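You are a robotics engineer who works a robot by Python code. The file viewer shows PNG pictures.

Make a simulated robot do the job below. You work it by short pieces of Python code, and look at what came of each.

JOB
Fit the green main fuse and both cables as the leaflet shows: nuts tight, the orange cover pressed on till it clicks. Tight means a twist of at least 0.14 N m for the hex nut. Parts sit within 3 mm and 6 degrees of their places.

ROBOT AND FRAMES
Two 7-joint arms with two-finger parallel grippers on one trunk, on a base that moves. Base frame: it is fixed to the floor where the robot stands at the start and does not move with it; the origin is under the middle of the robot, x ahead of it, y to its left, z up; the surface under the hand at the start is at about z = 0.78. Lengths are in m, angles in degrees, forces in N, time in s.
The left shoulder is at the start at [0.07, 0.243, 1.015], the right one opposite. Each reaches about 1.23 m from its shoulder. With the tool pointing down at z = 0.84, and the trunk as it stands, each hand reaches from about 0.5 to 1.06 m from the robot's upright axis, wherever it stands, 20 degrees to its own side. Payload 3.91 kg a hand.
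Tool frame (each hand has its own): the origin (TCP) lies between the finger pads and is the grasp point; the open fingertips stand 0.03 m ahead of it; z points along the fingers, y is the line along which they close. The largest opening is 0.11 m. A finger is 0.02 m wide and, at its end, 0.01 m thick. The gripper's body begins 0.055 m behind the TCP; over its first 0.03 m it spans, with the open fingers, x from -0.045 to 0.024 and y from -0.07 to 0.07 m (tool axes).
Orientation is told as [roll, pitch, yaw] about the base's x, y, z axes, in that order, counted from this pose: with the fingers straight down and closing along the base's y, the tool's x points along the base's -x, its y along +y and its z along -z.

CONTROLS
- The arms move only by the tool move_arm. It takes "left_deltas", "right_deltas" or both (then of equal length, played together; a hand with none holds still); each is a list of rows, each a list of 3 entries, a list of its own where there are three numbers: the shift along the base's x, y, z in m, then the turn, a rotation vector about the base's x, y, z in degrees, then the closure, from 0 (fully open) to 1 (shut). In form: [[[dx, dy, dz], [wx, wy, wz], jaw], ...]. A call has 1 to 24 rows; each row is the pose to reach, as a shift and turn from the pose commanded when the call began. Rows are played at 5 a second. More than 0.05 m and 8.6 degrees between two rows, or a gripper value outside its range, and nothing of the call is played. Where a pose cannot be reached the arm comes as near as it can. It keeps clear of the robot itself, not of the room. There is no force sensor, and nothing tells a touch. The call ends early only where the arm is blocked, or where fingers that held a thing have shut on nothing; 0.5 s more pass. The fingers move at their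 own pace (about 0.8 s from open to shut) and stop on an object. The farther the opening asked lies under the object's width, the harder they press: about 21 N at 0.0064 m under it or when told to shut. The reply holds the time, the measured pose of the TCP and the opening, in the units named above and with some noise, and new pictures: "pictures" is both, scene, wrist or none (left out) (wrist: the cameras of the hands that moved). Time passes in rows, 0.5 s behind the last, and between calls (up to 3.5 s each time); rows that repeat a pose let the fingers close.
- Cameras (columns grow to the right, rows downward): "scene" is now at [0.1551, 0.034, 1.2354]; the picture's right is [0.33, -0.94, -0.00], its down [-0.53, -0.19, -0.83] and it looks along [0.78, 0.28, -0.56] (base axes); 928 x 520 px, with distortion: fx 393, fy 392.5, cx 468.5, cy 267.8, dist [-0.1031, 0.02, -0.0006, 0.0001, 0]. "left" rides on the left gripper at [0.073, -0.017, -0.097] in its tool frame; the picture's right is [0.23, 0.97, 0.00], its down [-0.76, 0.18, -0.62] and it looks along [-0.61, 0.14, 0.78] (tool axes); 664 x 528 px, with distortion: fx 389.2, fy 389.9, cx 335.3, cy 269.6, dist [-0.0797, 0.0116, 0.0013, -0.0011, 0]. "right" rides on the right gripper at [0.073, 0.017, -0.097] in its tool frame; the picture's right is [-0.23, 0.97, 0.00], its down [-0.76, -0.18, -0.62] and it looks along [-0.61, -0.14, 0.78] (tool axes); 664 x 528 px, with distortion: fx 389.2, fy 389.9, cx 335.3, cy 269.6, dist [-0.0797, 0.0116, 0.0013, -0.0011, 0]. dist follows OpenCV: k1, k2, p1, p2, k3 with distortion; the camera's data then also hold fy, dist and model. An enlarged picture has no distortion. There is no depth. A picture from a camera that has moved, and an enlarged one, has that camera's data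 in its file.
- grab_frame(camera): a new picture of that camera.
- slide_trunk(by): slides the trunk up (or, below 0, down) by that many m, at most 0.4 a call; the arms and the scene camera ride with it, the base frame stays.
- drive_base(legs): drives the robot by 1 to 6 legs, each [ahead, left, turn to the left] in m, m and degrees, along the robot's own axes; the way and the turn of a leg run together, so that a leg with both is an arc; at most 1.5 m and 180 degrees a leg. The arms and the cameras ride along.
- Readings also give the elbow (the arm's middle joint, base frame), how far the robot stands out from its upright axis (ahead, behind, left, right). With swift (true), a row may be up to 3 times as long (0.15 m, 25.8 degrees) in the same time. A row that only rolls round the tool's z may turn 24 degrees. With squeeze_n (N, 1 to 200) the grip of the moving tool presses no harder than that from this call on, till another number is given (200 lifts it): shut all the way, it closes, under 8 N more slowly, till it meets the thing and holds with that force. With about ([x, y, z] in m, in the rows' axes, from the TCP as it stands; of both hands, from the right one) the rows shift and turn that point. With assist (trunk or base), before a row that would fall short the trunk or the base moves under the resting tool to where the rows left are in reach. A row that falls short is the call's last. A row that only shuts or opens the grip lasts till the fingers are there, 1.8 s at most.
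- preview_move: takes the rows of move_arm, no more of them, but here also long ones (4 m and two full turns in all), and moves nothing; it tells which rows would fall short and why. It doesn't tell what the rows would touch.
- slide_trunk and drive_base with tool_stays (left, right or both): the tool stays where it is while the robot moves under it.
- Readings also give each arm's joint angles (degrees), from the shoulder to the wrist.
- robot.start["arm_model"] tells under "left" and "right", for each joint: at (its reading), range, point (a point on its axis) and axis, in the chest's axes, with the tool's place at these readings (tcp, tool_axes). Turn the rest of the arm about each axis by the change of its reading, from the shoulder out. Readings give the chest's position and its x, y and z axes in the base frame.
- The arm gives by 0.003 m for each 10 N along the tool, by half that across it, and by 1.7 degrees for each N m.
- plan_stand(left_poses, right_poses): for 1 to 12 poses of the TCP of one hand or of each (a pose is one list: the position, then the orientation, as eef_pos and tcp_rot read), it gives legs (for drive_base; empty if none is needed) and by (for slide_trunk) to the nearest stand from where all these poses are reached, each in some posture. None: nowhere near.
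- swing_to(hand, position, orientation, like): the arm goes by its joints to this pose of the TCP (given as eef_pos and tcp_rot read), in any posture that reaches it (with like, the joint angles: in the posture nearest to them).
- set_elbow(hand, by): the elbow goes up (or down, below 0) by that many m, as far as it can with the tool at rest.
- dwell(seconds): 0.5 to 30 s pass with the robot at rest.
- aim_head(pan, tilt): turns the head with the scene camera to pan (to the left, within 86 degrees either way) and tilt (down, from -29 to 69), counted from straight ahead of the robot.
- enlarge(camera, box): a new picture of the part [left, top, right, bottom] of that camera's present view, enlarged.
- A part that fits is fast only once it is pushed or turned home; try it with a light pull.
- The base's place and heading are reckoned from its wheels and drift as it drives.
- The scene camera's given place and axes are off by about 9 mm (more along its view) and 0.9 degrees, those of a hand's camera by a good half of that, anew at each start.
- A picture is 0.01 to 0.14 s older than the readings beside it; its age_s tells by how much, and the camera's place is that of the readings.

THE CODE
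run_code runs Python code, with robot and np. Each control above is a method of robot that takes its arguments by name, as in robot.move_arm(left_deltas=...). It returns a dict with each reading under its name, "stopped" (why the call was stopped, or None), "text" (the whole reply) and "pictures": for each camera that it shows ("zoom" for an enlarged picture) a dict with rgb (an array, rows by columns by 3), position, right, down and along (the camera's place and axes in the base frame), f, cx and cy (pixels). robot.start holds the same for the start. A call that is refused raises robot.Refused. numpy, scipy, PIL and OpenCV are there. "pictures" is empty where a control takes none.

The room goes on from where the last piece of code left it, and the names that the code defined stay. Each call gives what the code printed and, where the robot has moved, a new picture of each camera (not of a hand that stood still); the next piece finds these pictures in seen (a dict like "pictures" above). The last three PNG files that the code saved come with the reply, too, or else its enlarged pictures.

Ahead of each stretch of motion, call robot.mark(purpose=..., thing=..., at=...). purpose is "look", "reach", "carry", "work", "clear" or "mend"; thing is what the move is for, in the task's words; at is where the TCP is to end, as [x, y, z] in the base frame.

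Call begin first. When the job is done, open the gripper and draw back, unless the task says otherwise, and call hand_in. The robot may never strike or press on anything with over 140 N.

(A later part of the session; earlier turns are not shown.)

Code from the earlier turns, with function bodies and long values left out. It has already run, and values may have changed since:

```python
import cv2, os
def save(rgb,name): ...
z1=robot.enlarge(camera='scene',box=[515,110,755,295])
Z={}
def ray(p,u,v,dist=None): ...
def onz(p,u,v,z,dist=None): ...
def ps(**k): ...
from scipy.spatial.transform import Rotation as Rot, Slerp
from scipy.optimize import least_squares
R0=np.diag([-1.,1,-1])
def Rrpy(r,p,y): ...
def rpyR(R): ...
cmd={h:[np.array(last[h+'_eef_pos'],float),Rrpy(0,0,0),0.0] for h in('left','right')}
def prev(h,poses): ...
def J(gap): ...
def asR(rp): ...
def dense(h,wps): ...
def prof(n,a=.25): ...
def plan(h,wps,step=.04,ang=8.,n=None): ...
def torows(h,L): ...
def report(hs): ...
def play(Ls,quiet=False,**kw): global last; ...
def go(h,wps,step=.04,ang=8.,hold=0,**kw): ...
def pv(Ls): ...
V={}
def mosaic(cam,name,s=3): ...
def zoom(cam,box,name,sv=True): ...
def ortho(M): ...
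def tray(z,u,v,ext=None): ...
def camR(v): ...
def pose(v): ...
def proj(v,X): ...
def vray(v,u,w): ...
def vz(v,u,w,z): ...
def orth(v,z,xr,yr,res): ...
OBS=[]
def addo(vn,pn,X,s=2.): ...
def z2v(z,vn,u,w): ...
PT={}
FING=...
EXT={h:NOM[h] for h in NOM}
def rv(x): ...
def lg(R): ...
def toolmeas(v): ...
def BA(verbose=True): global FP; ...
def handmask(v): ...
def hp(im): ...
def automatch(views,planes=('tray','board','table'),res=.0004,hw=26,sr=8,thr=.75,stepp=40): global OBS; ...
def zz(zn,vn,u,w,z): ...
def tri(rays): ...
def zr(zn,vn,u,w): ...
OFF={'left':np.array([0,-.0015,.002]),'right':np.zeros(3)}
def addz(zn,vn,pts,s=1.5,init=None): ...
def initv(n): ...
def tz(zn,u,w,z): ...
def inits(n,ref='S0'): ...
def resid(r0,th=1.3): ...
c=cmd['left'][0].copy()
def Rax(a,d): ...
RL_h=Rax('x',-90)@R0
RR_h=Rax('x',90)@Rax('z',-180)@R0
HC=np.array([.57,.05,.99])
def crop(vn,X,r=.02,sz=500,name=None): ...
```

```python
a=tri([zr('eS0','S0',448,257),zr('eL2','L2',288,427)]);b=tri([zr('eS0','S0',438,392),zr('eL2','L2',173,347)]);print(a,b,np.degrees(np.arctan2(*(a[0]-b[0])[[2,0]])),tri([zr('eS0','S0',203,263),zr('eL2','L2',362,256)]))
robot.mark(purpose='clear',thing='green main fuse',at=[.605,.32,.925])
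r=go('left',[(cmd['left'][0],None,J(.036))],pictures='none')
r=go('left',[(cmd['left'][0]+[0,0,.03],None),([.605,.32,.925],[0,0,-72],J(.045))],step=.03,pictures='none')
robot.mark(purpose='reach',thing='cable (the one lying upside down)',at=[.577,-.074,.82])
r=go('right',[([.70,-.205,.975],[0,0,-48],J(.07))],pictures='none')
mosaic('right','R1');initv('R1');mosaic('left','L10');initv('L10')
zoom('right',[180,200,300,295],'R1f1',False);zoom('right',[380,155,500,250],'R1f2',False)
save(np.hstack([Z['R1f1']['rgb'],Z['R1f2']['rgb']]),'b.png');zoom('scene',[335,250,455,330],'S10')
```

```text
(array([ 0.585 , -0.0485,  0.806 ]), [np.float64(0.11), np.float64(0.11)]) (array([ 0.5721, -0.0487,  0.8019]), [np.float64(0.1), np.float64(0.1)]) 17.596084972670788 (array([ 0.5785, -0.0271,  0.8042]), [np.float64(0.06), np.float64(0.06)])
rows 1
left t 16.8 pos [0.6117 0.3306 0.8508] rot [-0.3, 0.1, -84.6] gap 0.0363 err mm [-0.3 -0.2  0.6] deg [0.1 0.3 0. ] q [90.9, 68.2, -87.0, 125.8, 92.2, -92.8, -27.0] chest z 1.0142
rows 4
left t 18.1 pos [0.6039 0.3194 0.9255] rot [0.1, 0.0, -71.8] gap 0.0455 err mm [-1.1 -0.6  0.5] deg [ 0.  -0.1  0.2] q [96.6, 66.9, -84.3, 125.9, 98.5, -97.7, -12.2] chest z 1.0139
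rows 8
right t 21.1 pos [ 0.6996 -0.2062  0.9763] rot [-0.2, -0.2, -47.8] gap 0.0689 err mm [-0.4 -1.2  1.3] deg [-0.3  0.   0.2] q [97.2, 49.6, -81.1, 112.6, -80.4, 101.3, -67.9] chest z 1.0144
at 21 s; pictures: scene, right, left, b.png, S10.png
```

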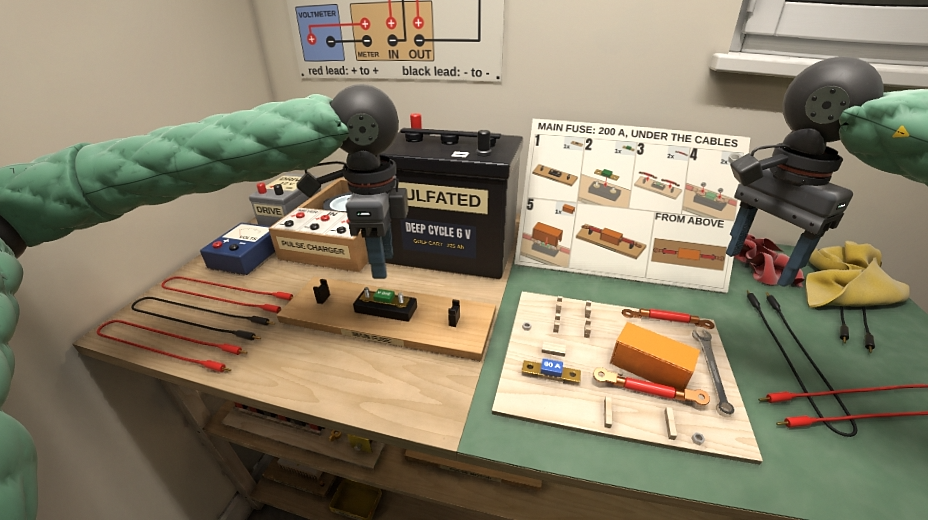

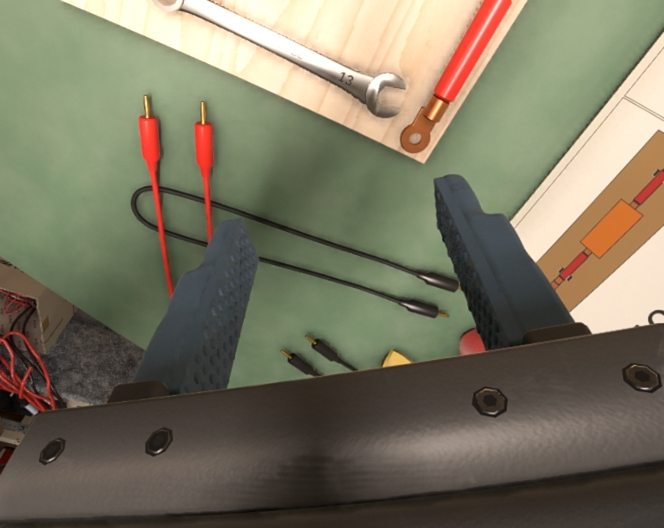

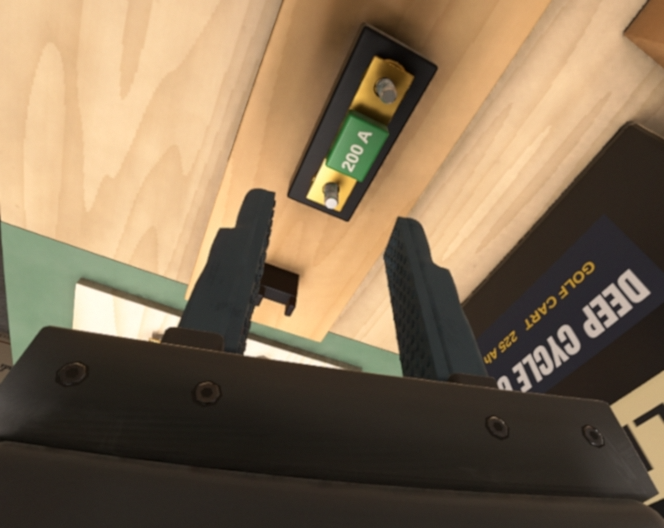

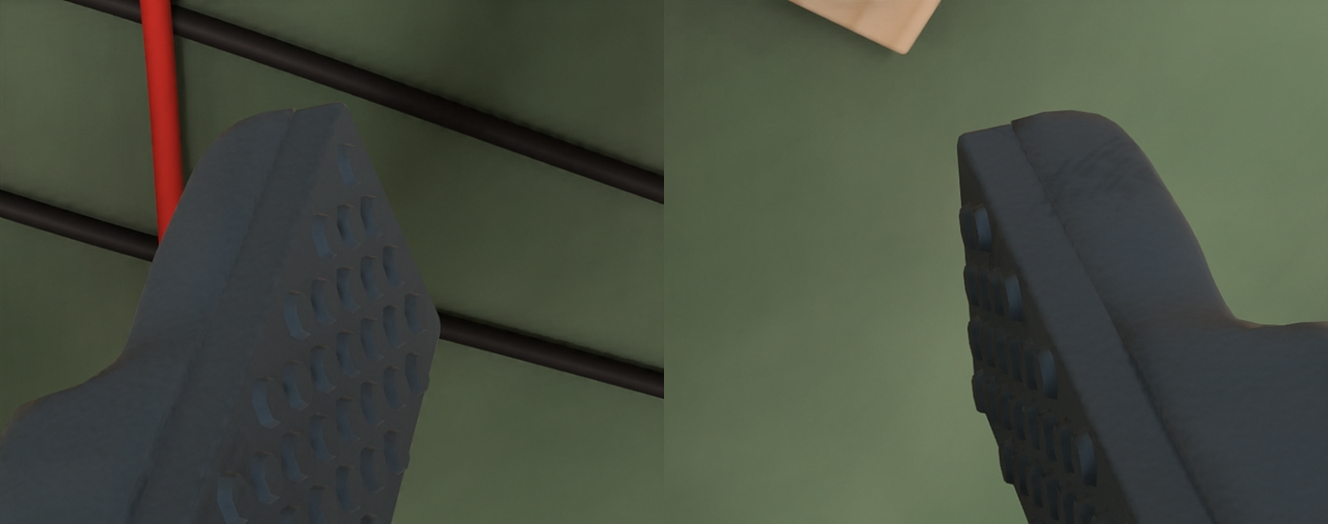

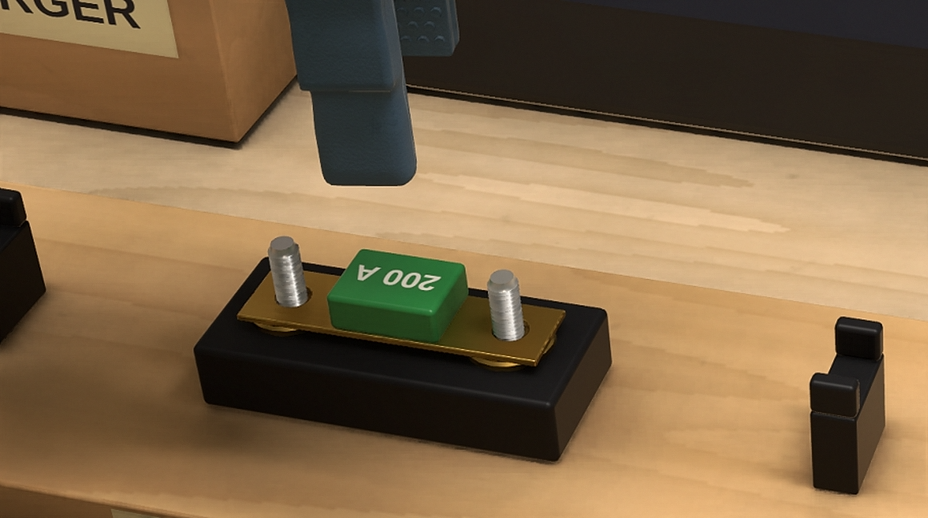

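```python
FING+=[('R1f1',(343,101),1,-1,.0692),('R1f1',(442,322),-1,-1,.0692),('R1f2',(293,137),1,1,.0692)]
for n,q in[('Rf2',(635,299)),('Rf2',(515,292)),('Rf2',(440,190)),('Rf2',(218,146))]:
    o,d=tray(Z[n],*q,EXT);print(o+d*(.009-o[0])/d[0])
Rg=Rax('y',-5)@Rrpy(0,0,-90);print(Rg[:,2])
ax=np.array([.5808,-.0715,.7962])
r=go('right',[(ax-Rg[:,2]*(.025+.075),Rg,J(.03))],pictures='none')
mosaic('right','R2');initv('R2')
zoom('right',[250,180,400,298],'R2f');zoom('right',[200,0,460,260],'R2c')
```

```text
[0.009  0.0706 0.002 ]
[0.009  0.0653 0.0051]
[0.009  0.0665 0.0187]
[0.009  0.0563 0.031 ]
[ 0.0872  0.     -0.9962]
rows 7
right t 23.1 pos [ 0.5691 -0.0724  0.8976] rot [4.8, 0.0, -89.9] gap 0.0298 err mm [-3.  -0.9  1.8] deg [-0.   0.2  0.1] q [94.9, 41.3, -85.2, 130.0, -87.3, 93.6, -1.3] chest z 1.0143
at 23 s; pictures: scene, right, R2f.png, R2c.png
```

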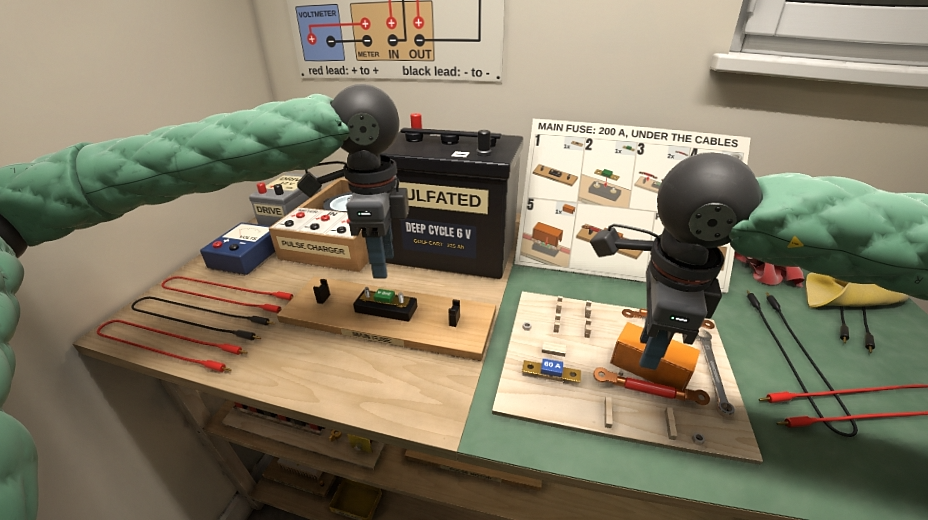

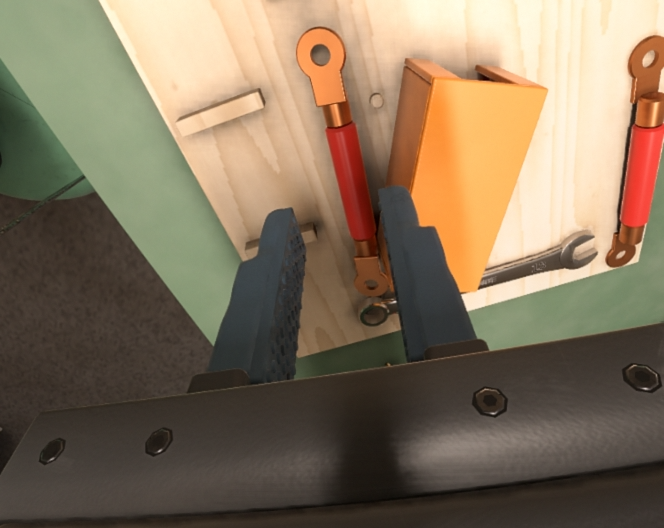

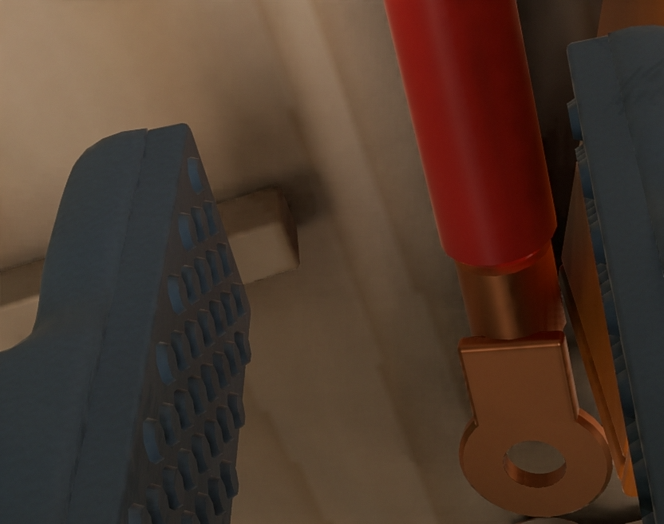

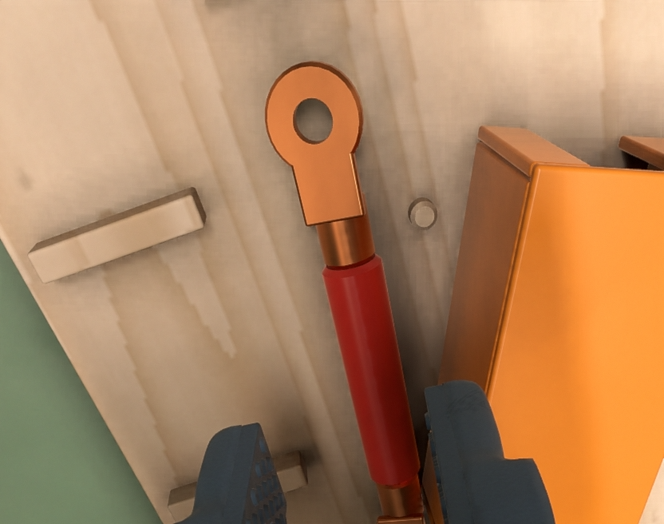

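```python
FING+=[('R2f',(187,122),1,-1,.0298),('R2f',(566,44),1,1,.0298)]
addz('R2c','R2',dict(eye=(313.5,121),peg=(424,214),cv1=(532,163),pc1=(365,215),pc2=(305,226)),init=.80)
addz('R2f','R2',dict(eye2=(535,464)))
addz('p2','S0',dict(eye=(156,93),eye2=(657,216),peg=(250,86)));addz('p3','S0',dict(cv1=(102,251)));addz('eS0','S0',dict(pc1=(448,257),pc2=(438,392)));addz('eL2','L2',dict(pc1=(288,427),pc2=(173,347),eye=(362,256)))
VS=['S0','L0','L1','L2','L3','L4','L5','L7','L10','R1','R2']
OBS[:]=[o for o in OBS if o[0]!='S7' and o[1] not in('h1','h2')]
automatch(VS);r0=BA(False);automatch(VS);r0=BA();resid(r0)
for p in('eye','eye2','peg','cv1','pc1','pc2','sL','sR'): print(p,PT[p])
save(np.vstack([np.hstack([orth(V[n],.7892,(.48,.80),(-.26,.02),.0005) for n in ns]) for ns in(('S0','R1','R2'),)]),'a.png')
def axis_from(edges):
    # cylinder roughly along y: x0,dx,z0,r from silhouette rays
    def f(q):
        a=np.array([q[1],1,0]);a/=np.linalg.norm(a);P=np.array([q[0],-.095,q[2]]);out=[]
        for o,d in edges:
            n=np.cross(a,d);n/=np.linalg.norm(n);out.append(abs((P-o)@n)-q[3])
        return np.array(out)*1e3
    s=least_squares(f,[.58,0,.796,.007]);return s.x,s.fun
print(axis_from([zr('R2c','R2',323,274),zr('R2c','R2',382,264),zr('R2f','R2',443,250),zr('R2f','R2',556,225),zr('p2','S0',283,109),zr('p2','S0',275,165),zr('p2','S0',516,166),zr('p2','S0',510,222)]))
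```

```text
tray {'S0': 37, 'L0': 2, 'L1': 13, 'L2': 23, 'L3': 9, 'L4': 9, 'L5': 6, 'L7': 0, 'L10': 1, 'R1': 3, 'R2': 14}
board {'S0': 22, 'L0': 4, 'L1': 24, 'L2': 1, 'L3': 0, 'L4': 0, 'L5': 0, 'L7': 0, 'L10': 10, 'R1': 0, 'R2': 0}
table {'S0': 135, 'L0': 59, 'L1': 48, 'L2': 0, 'L3': 0, 'L4': 0, 'L5': 0, 'L7': 95, 'L10': 74, 'R1': 0, 'R2': 0}
tray {'S0': 37, 'L0': 2, 'L1': 13, 'L2': 24, 'L3': 9, 'L4': 9, 'L5': 6, 'L7': 0, 'L10': 1, 'R1': 3, 'R2': 14}
board {'S0': 21, 'L0': 3, 'L1': 23, 'L2': 1, 'L3': 0, 'L4': 0, 'L5': 0, 'L7': 0, 'L10': 10, 'R1': 0, 'R2': 0}
table {'S0': 135, 'L0': 59, 'L1': 48, 'L2': 0, 'L3': 0, 'L4': 0, 'L5': 0, 'L7': 95, 'L10': 76, 'R1': 0, 'R2': 0}
it 11 rms 0.2767807150951189 n 634 finger [0.0097 0.0008 0.0299] planes {'table': np.float64(0.7799), 'tray': np.float64(0.7889), 'board': np.float64(0.7999)}
left [ 6.16 -0.08 -2.17] [-0.2   0.01  0.44]
right [ 0.63 -2.35  2.8 ] [-0.12  0.22 -0.25]
L0 [-0.1 -0.1  0. ] [-0.03  0.04 -0.04] vs cmd [ 1.1 -0.2 -0.2] [-0.04  0.04 -0.04]
L1 [-0.3 -0.1  0.1] [-0.02 -0.02 -0.04] vs cmd [-0.4 -2.   2.1] [ 0.04  0.2  -0.1 ]
L10 [ 0.3 -0.1  0.4] [-0.02 -0.04  0.01] vs cmd [ 0.  -1.3  1. ] [-0.06 -0.13  0.03]
L2 [ 0.3 -0.4 -0.3] [0.03 0.05 0.  ] vs cmd [ 0.1 -2.2  2.6] [-0.01 -0.18 -0.07]
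L3 [ 0.1  0.9 -0.1] [ 0.02 -0.01  0.04] vs cmd [-0.7 -0.9  2.6] [0.26 0.07 0.23]
L4 [-0.3 -0.2 -0.3] [-0.02 -0.01  0.06] vs cmd [ 0.4 -1.4  2.2] [-0.11  0.11  0.28]
L5 [-0.1  0.2  0.3] [ 0.   -0.03  0.05] vs cmd [-0.4 -1.5  1.6] [-0.06  0.18  0.25]
L7 [0.2 0.2 0.1] [-0.03  0.01 -0.07] vs cmd [-0.3 -0.   0. ] [ 0.08  0.14 -0.07]
R1 [-0.2  0.2  0.1] [0.01 0.01 0.01] vs cmd [-1.4 -1.1  1.7] [-0.23  0.08  0.17]
R2 [ 0.1 -0.5 -0.2] [ 0.01 -0.04 -0.01] vs cmd [-3.6 -2.   2.1] [-0.06  0.19  0.08]
S0 [17.3 -3.9 -3.8] [ 0.14 -0.38 -0.52]
big R2 pc2 [ 1.55   -0.7418]
big S0 cv1 [-1.4365  0.1468]
eye [ 0.5786 -0.0269  0.8041]
eye2 [ 0.578  -0.1618  0.8044]
peg [ 0.6014 -0.0556  0.7927]
cv1 [ 0.618  -0.0395  0.836 ]
pc1 [ 0.5855 -0.0487  0.8055]
pc2 [ 0.572  -0.0484  0.802 ]
sL [0.6092 0.3613 0.8418]
sR [0.6153 0.3007 0.841 ]
(array([0.5802, 0.0026, 0.7965, 0.0079]), array([-0.2859, -0.0843,  0.0164, -0.1979,  0.1666,  0.4422,  0.1212, -0.1782]))
at 23 s; pictures: a.png
```

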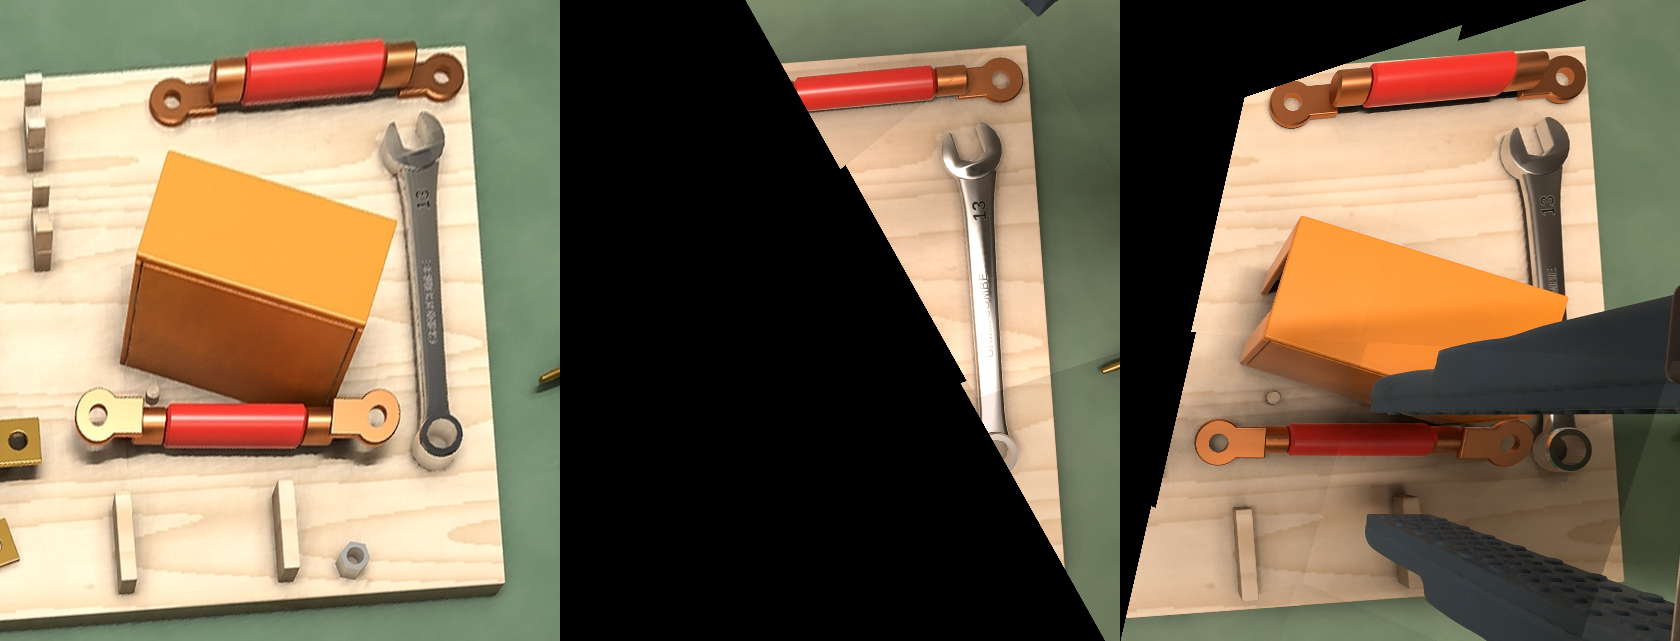

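```python
OFF['right']=np.array([-.003,-.0016,.002])
Rg=Rax('y',-6)@Rrpy(0,0,-90.2);ax=np.array([.5795,-.0715,.7965])
r=go('right',[(ax-Rg[:,2]*(.025+.021)-OFF['right'],Rg,J(.0225))],step=.022,pictures='none')
def look(h,n,verbose=False,planes=('tray','board','table')):
    mosaic(h,n);initv(n)
    if n not in VS: VS.append(n)
    automatch(VS,planes);r0=BA(verbose);v=V[n]
    print(n,'TCP',v['Tp'],'rpy',np.round(rpyR(v['TR']),2),'vs cmd',np.round((v['Tp']-v['cp'])*1e3,1),np.round(np.degrees(lg(v['TR']@v['cR'].T)),2));resid(r0,2)
look('right','R3',planes=('tray',))
zoom('right',[220,40,480,300],'R3c')
save(np.hstack([orth(V[n],.8041,(.54,.64),(-.18,0.),.0003) for n in('R2','R3')]),'a.png');zoom('scene',[580,320,720,420],'b')
```

```text
rows 4
right t 24.2 pos [ 0.5728 -0.0703  0.84  ] rot [5.8, 0.1, -90.4] gap 0.0237 err mm [-4.9 -0.4 -0.2] deg [ 0.1  0.2 -0.2] q [91.2, 41.2, -88.8, 130.4, -94.4, 90.6, -0.3] chest z 1.0141
tray {'S0': 37, 'L0': 2, 'L1': 15, 'L2': 24, 'L3': 9, 'L4': 9, 'L5': 6, 'L7': 0, 'L10': 1, 'R1': 3, 'R2': 14, 'R3': 7}
R3 TCP [ 0.5727 -0.0702  0.8408] rpy [  5.79   0.12 -90.41] vs cmd [-4.9 -0.3  0.6] [ 0.1   0.21 -0.22]
at 24 s; pictures: scene, right, R3c.png, a.png, b.png
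```

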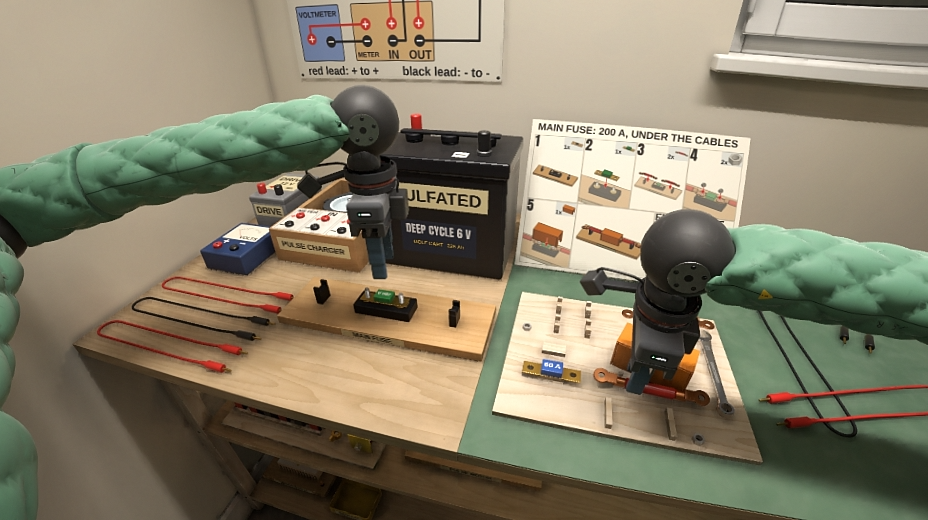

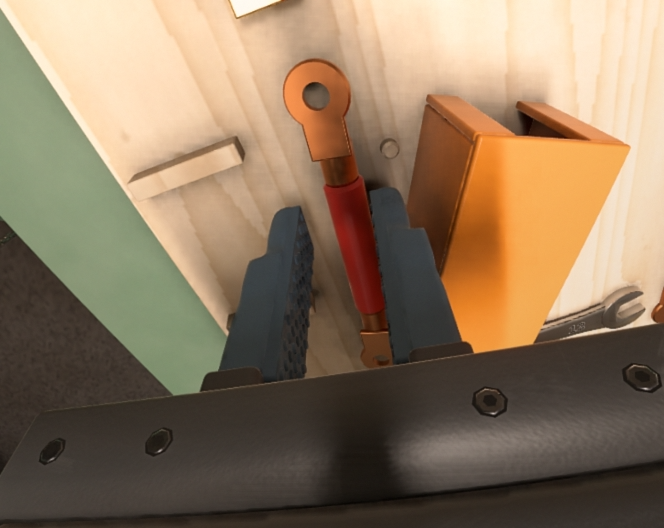

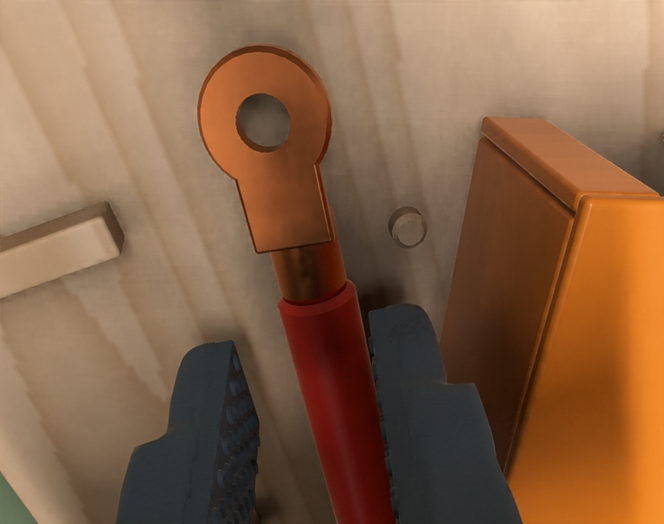

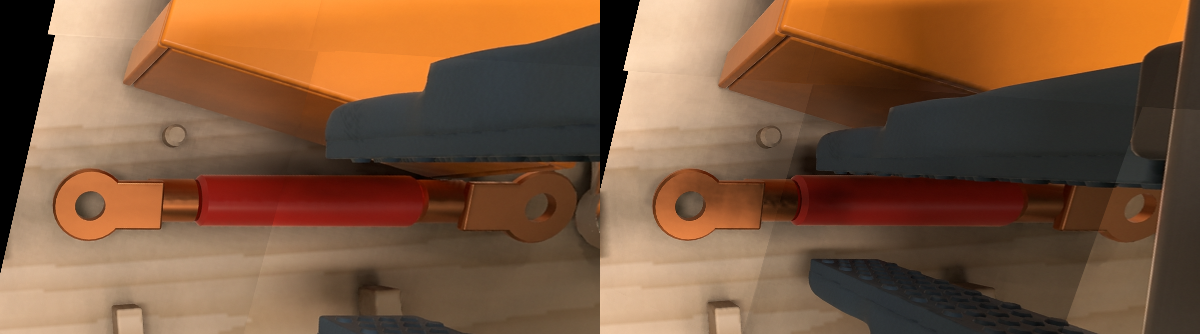

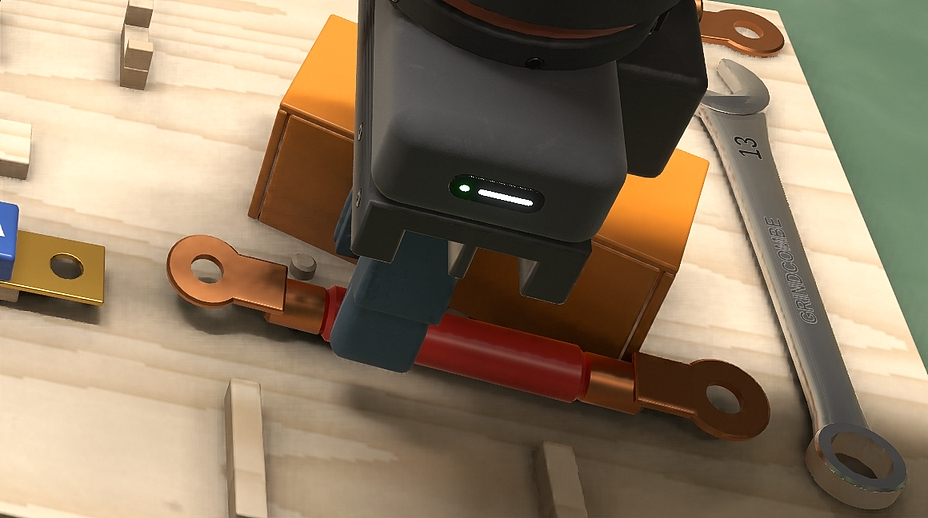

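```python
OFF['right']=np.array([-.0046,-.0004,.0007])
pt=ax-Rg[:,2]*.025-OFF['right']
r=go('right',[(pt-Rg[:,2]*.012,Rg),(pt,Rg)],step=.009,pictures='none')
zoom('right',[220,40,480,300],'R4c');zoom('scene',[580,320,720,420],'b')
```

```text
rows 3
right t 25.2 pos [ 0.579  -0.0722  0.8214] rot [6.0, 0.3, -90.4] gap 0.0238 err mm [-2.5 -1.1  0.7] deg [ 0.3 -0.  -0.2] q [89.8, 41.4, -89.8, 130.0, -96.4, 89.8, -1.0] chest z 1.0141
at 25 s; pictures: scene, right, R4c.png, b.png
```

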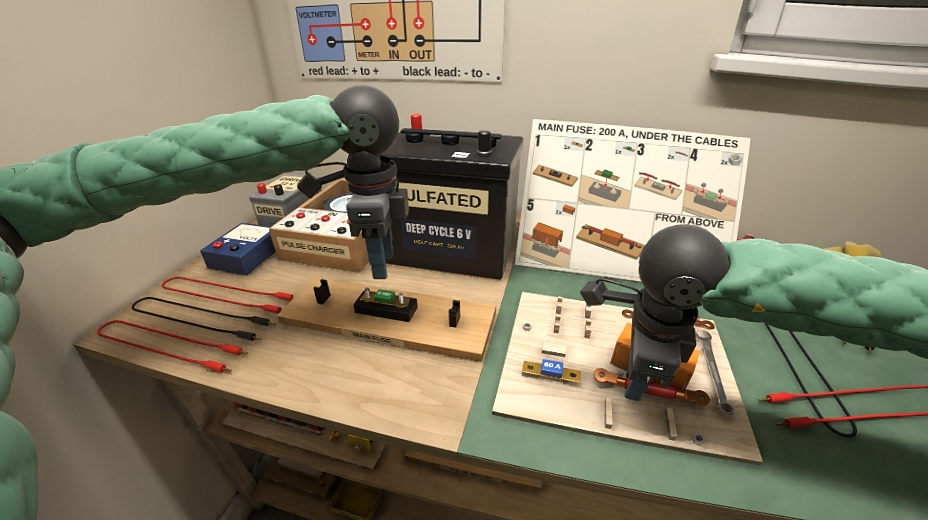

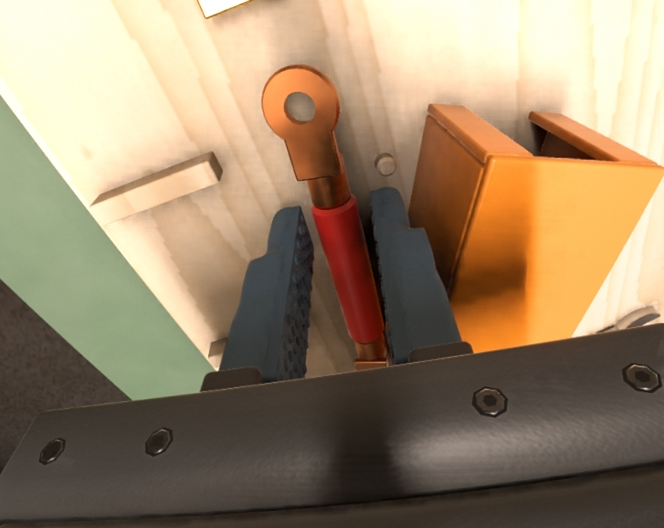

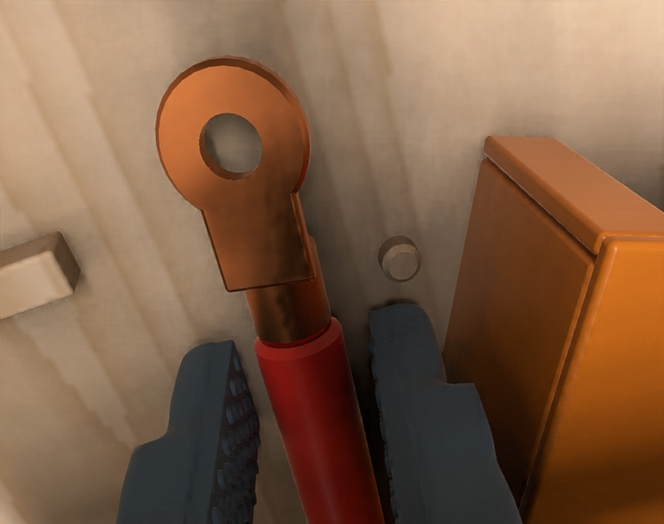

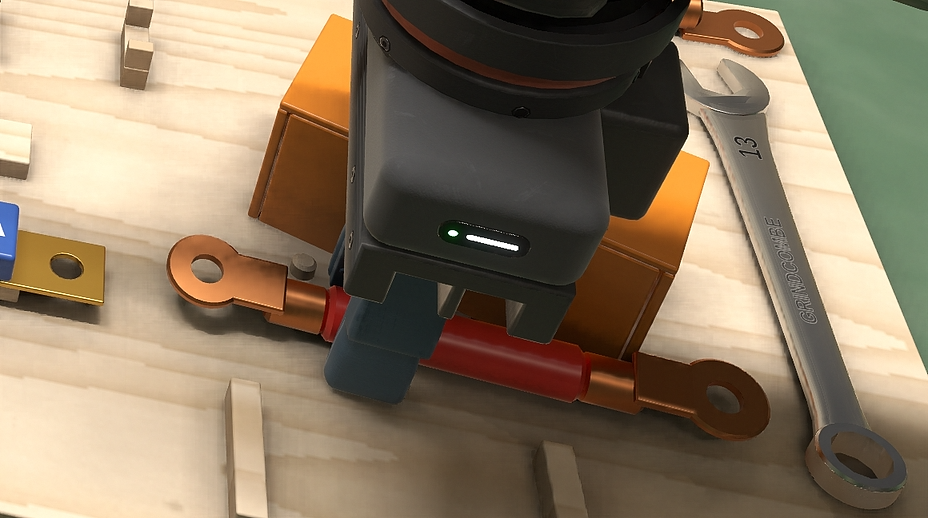

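```python
mosaic('right','R4');initv('R4');VS.append('R4')
r=go('right',[(cmd['right'][0],None,1.)],pictures='none')
zoom('right',[220,40,480,300],'R5c')
HC=np.array([.56,.05,.99])
def plan2(wl,wr,step=.04,ang=8.):
    n=max(len(plan('left',wl,step,ang)),len(plan('right',wr,step,ang)))
    return {'left':plan('left',wl,step,ang,n),'right':plan('right',wr,step,ang,n)}
nrm=Rg.T@np.array([-np.sin(np.radians(15)),0,np.cos(np.radians(15))]);print('plate normal in tool',nrm,'at handover',RR_h@nrm)
```

```text
rows 1
right t 25.7 pos [ 0.5794 -0.0727  0.8212] rot [5.8, 0.0, -90.5] gap 0.0151 err mm [-2.1 -1.6  0.5] deg [-0.   0.2 -0.3] q [89.8, 41.5, -89.8, 129.9, -96.4, 89.8, -1.1] chest z 1.0141
plate normal in tool [-0.0005 -0.1564 -0.9877] at handover [-0.0005 -0.9877  0.1564]
at 26 s; pictures: scene, right, R5c.png
```

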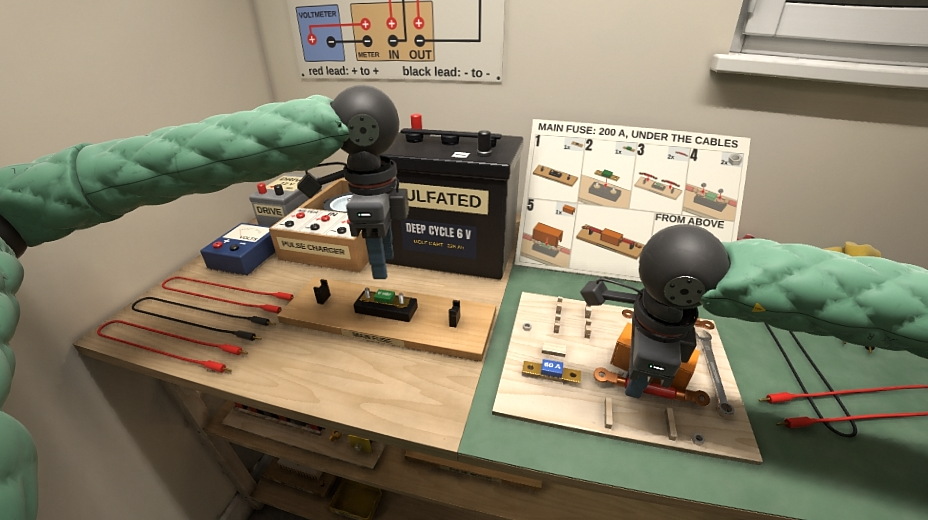

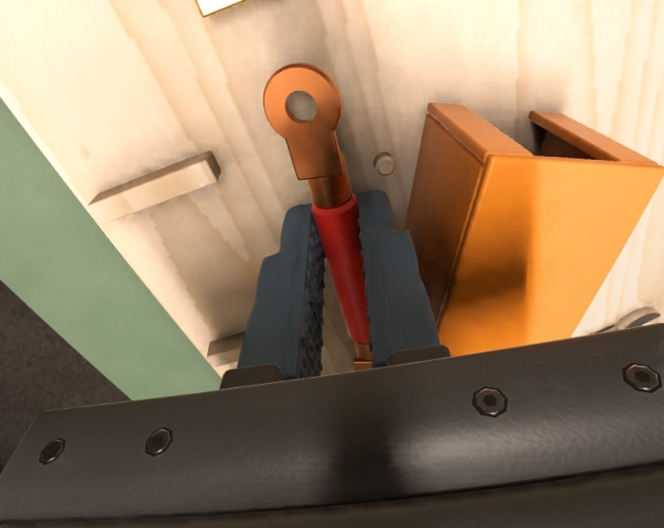

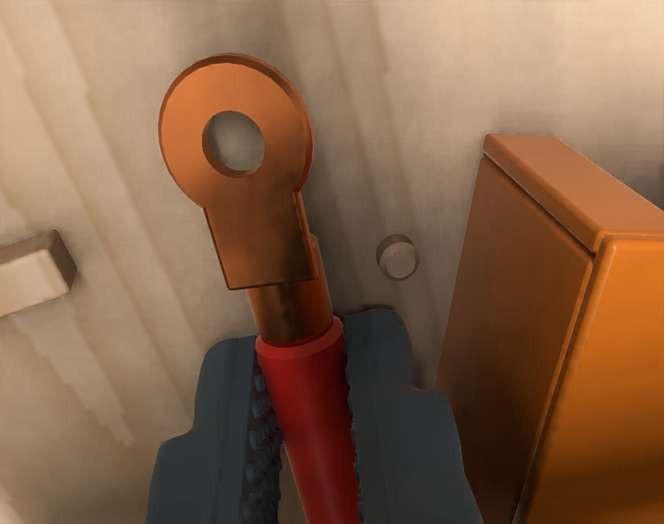

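```python
RL_h=Rax('x',-94.5)@R0;RR_h=Rax('x',94.5)@Rax('z',-180)@R0
pR=HC-RR_h@[-.022,0,.025];pL=HC-RL_h@[-.020,0,.023+.035]
c=cmd['right'][0].copy()
Ls=plan2([(pL,RL_h,J(.034))],[(c+[-.012,0,.06],Rg),(pR,RR_h)],step=.03)
pv(Ls)
robot.mark(purpose='carry',thing='cable (turned over by passing it to the left hand)',at=list(pR))
t=robot.preview_move(**{h+'_deltas':torows(h,L[1::2]+[L[-1]]) for h,L in Ls.items()})['text']
if t.startswith('every'):
    r=play(Ls,pictures='none')
```

```text
23 rows: every row is in reach
left t 30.8 pos [0.5403 0.1066 0.9873] rot [-94.5, 0.0, 0.0] gap 0.0334 err mm [ 0.3 -1.2  1.9] deg [-0. -0.  0.] q [55.4, 65.8, -56.1, 135.1, 159.7, -26.2, 14.9] chest z 1.0148
right t 30.8 pos [0.5797 0.0248 0.9885] rot [-94.5, 0.1, 179.9] gap 0.0151 err mm [-2.3 -0.3  0.5] deg [-0.  -0.1 -0.1] q [65.2, 49.3, -66.6, 129.9, -40.9, 16.0, 32.8] chest z 1.0148
at 31 s; pictures: scene, right, left
```

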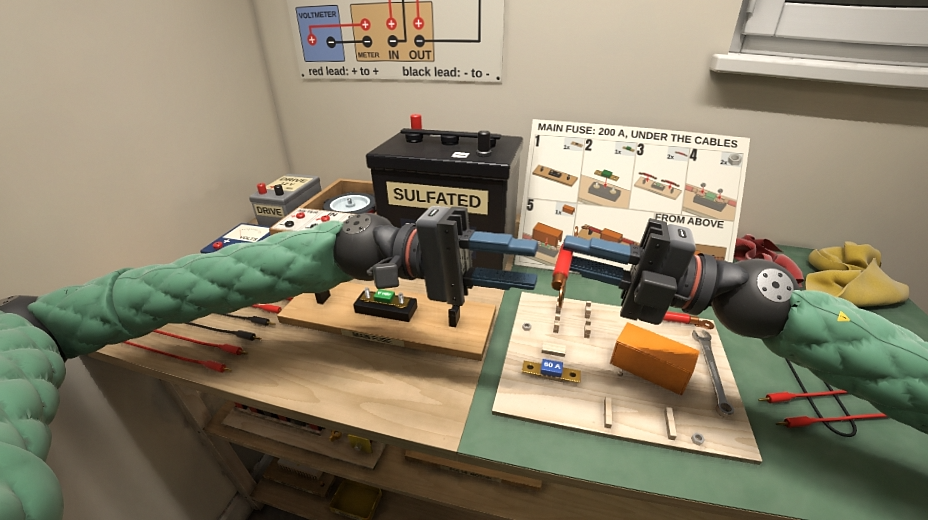

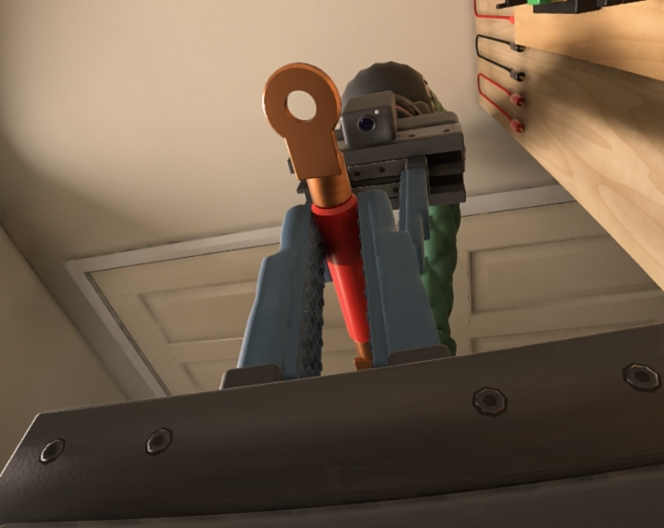

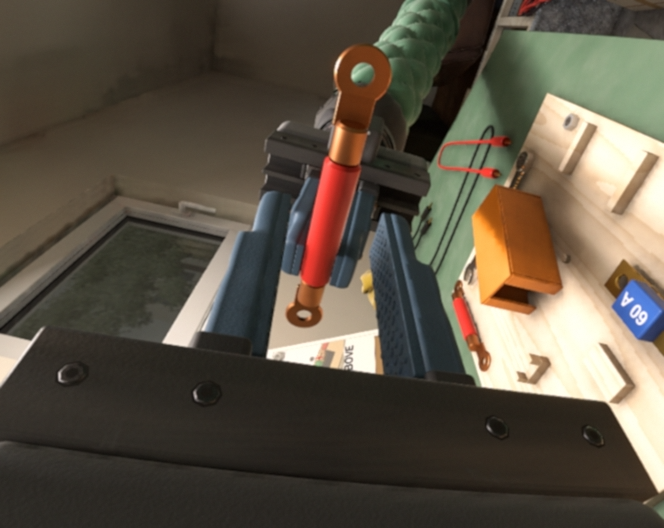

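```python
zoom('left',[255,35,425,335],'L11c');zoom('left',[300,35,425,175],'L11e');zoom('scene',[500,225,640,320],'S11')
mosaic('left','L11');initv('L11')
print(np.array(Z['S11']['position']),Z['S11']['along'],V['S0']['position'],V['S0']['along'])
```

```text
[0.1533 0.0342 1.2361] [ 0.7792  0.2757 -0.5628] [0.1551 0.034  1.2354] [ 0.7784  0.2758 -0.564 ]
at 31 s; pictures: L11c.png, L11e.png, S11.png
```

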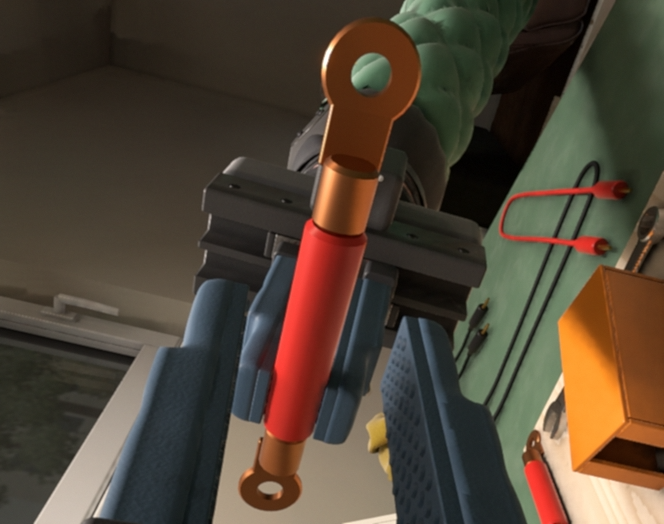

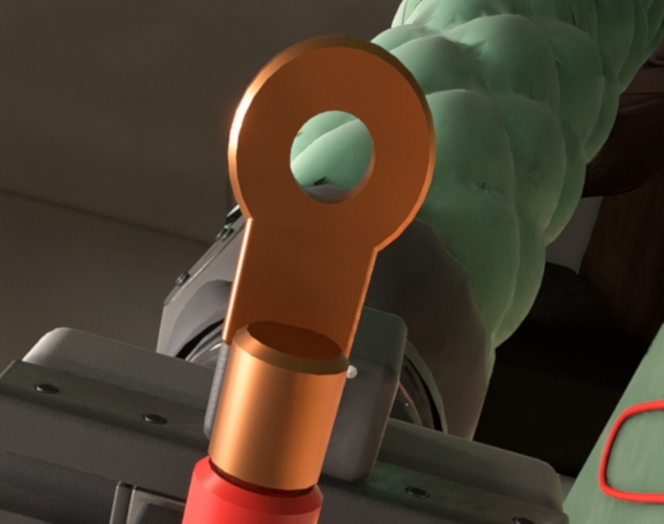

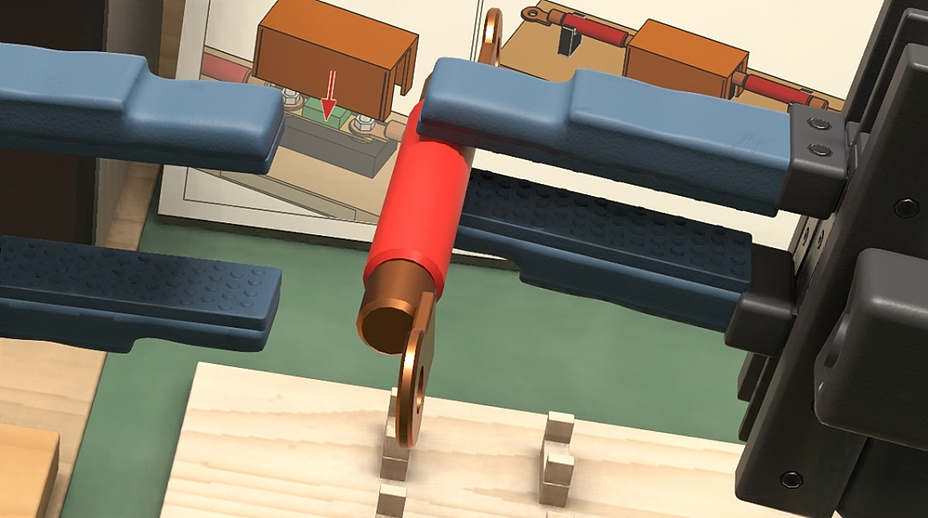

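```python
def asview(zn,vn=None):
    z=dict(Z[zn])
    if vn: z.update({k:V[vn][k] for k in('Pt','PR','Tp','TR') if k in V[vn]})
    elif z['cam']=='scene':
        a=V['S0'];z['Pt']=np.array(z['position'])+a['Pt']-a['position'];z['PR']=camR(z)@camR(a).T@a['PR']
    else:
        p,R=toolmeas(z);t,Rc=EXT[z['cam']];z.update(Pt=p+R@t,PR=R@Rc,Tp=p,TR=R)
    return z
th=np.linspace(0,2*np.pi,73)
def circ(c,r,ax=2):
    a,b=[i for i in range(3) if i!=ax];X=np.tile(np.array(c,float),(len(th),1));X[:,a]+=r*np.cos(th);X[:,b]+=r*np.sin(th);return X
def cable_curves():
    C=[]
    for s in(1,-1):
        for z in(.0052,.0078): C+=[circ([s*.0675,0,z],.0107),circ([s*.0675,0,z],.0044)]
        C+=[circ([s*.0325,0,0],.0076,0),circ([s*.048,0,0],.0062,0)]
    return C
def draw(v,curves,col=(0,255,0),k=1,box=None):
    im=cv2.resize(np.ascontiguousarray(v['rgb']),None,fx=k,fy=k,interpolation=cv2.INTER_CUBIC)
    for c in curves: cv2.polylines(im,[np.round(((proj(v,c)+.5)*k-.5)*16).astype(np.int32)],False,col,1,cv2.LINE_AA,4)
    return im if box is None else im[box[1]*k:box[3]*k,box[0]*k:box[2]*k]
vs=asview('S11');vl=asview('L11c','L11')
e1,_=tri([vray(vs,417,388),vray(vl,371,75)]);print(e1,_)
e2,_=tri([vray(vs,494,54),vray(vl,270,488)]);print(e2,_,np.linalg.norm(e1-e2))
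Tp,TR=V['L11']['Tp'],V['L11']['TR'];print('in left tool',TR.T@(e1-Tp),TR.T@(e2-Tp))
ims=[]
for roll in(-4,0,4):
    X=(e1-e2)/np.linalg.norm(e1-e2);Zc=TR[:,2]-X*(X@TR[:,2]);Zc/=np.linalg.norm(Zc);Rc=np.c_[X,np.cross(Zc,X),Zc]@Rax('x',roll);pc=e1-Rc@[.0675,0,.0065]
    ims.append(draw(vs,[c@Rc.T+pc for c in cable_curves()],k=4,box=[345,240,465,460]))
    if roll==0: save(draw(asview('L11e','L11'),[c@Rc.T+pc for c in cable_curves()],k=2),'b.png')
save(np.hstack(ims),'a.png')
```

```text
[0.4915 0.0416 0.9912] [np.float64(0.19), np.float64(0.19)]
[0.6267 0.0416 0.9911] [np.float64(0.09), np.float64(0.09)] 0.13524326330337488
in left tool [0.0489 0.0012 0.0657] [-0.0863  0.0013  0.0658]
at 31 s; pictures: b.png, a.png
```

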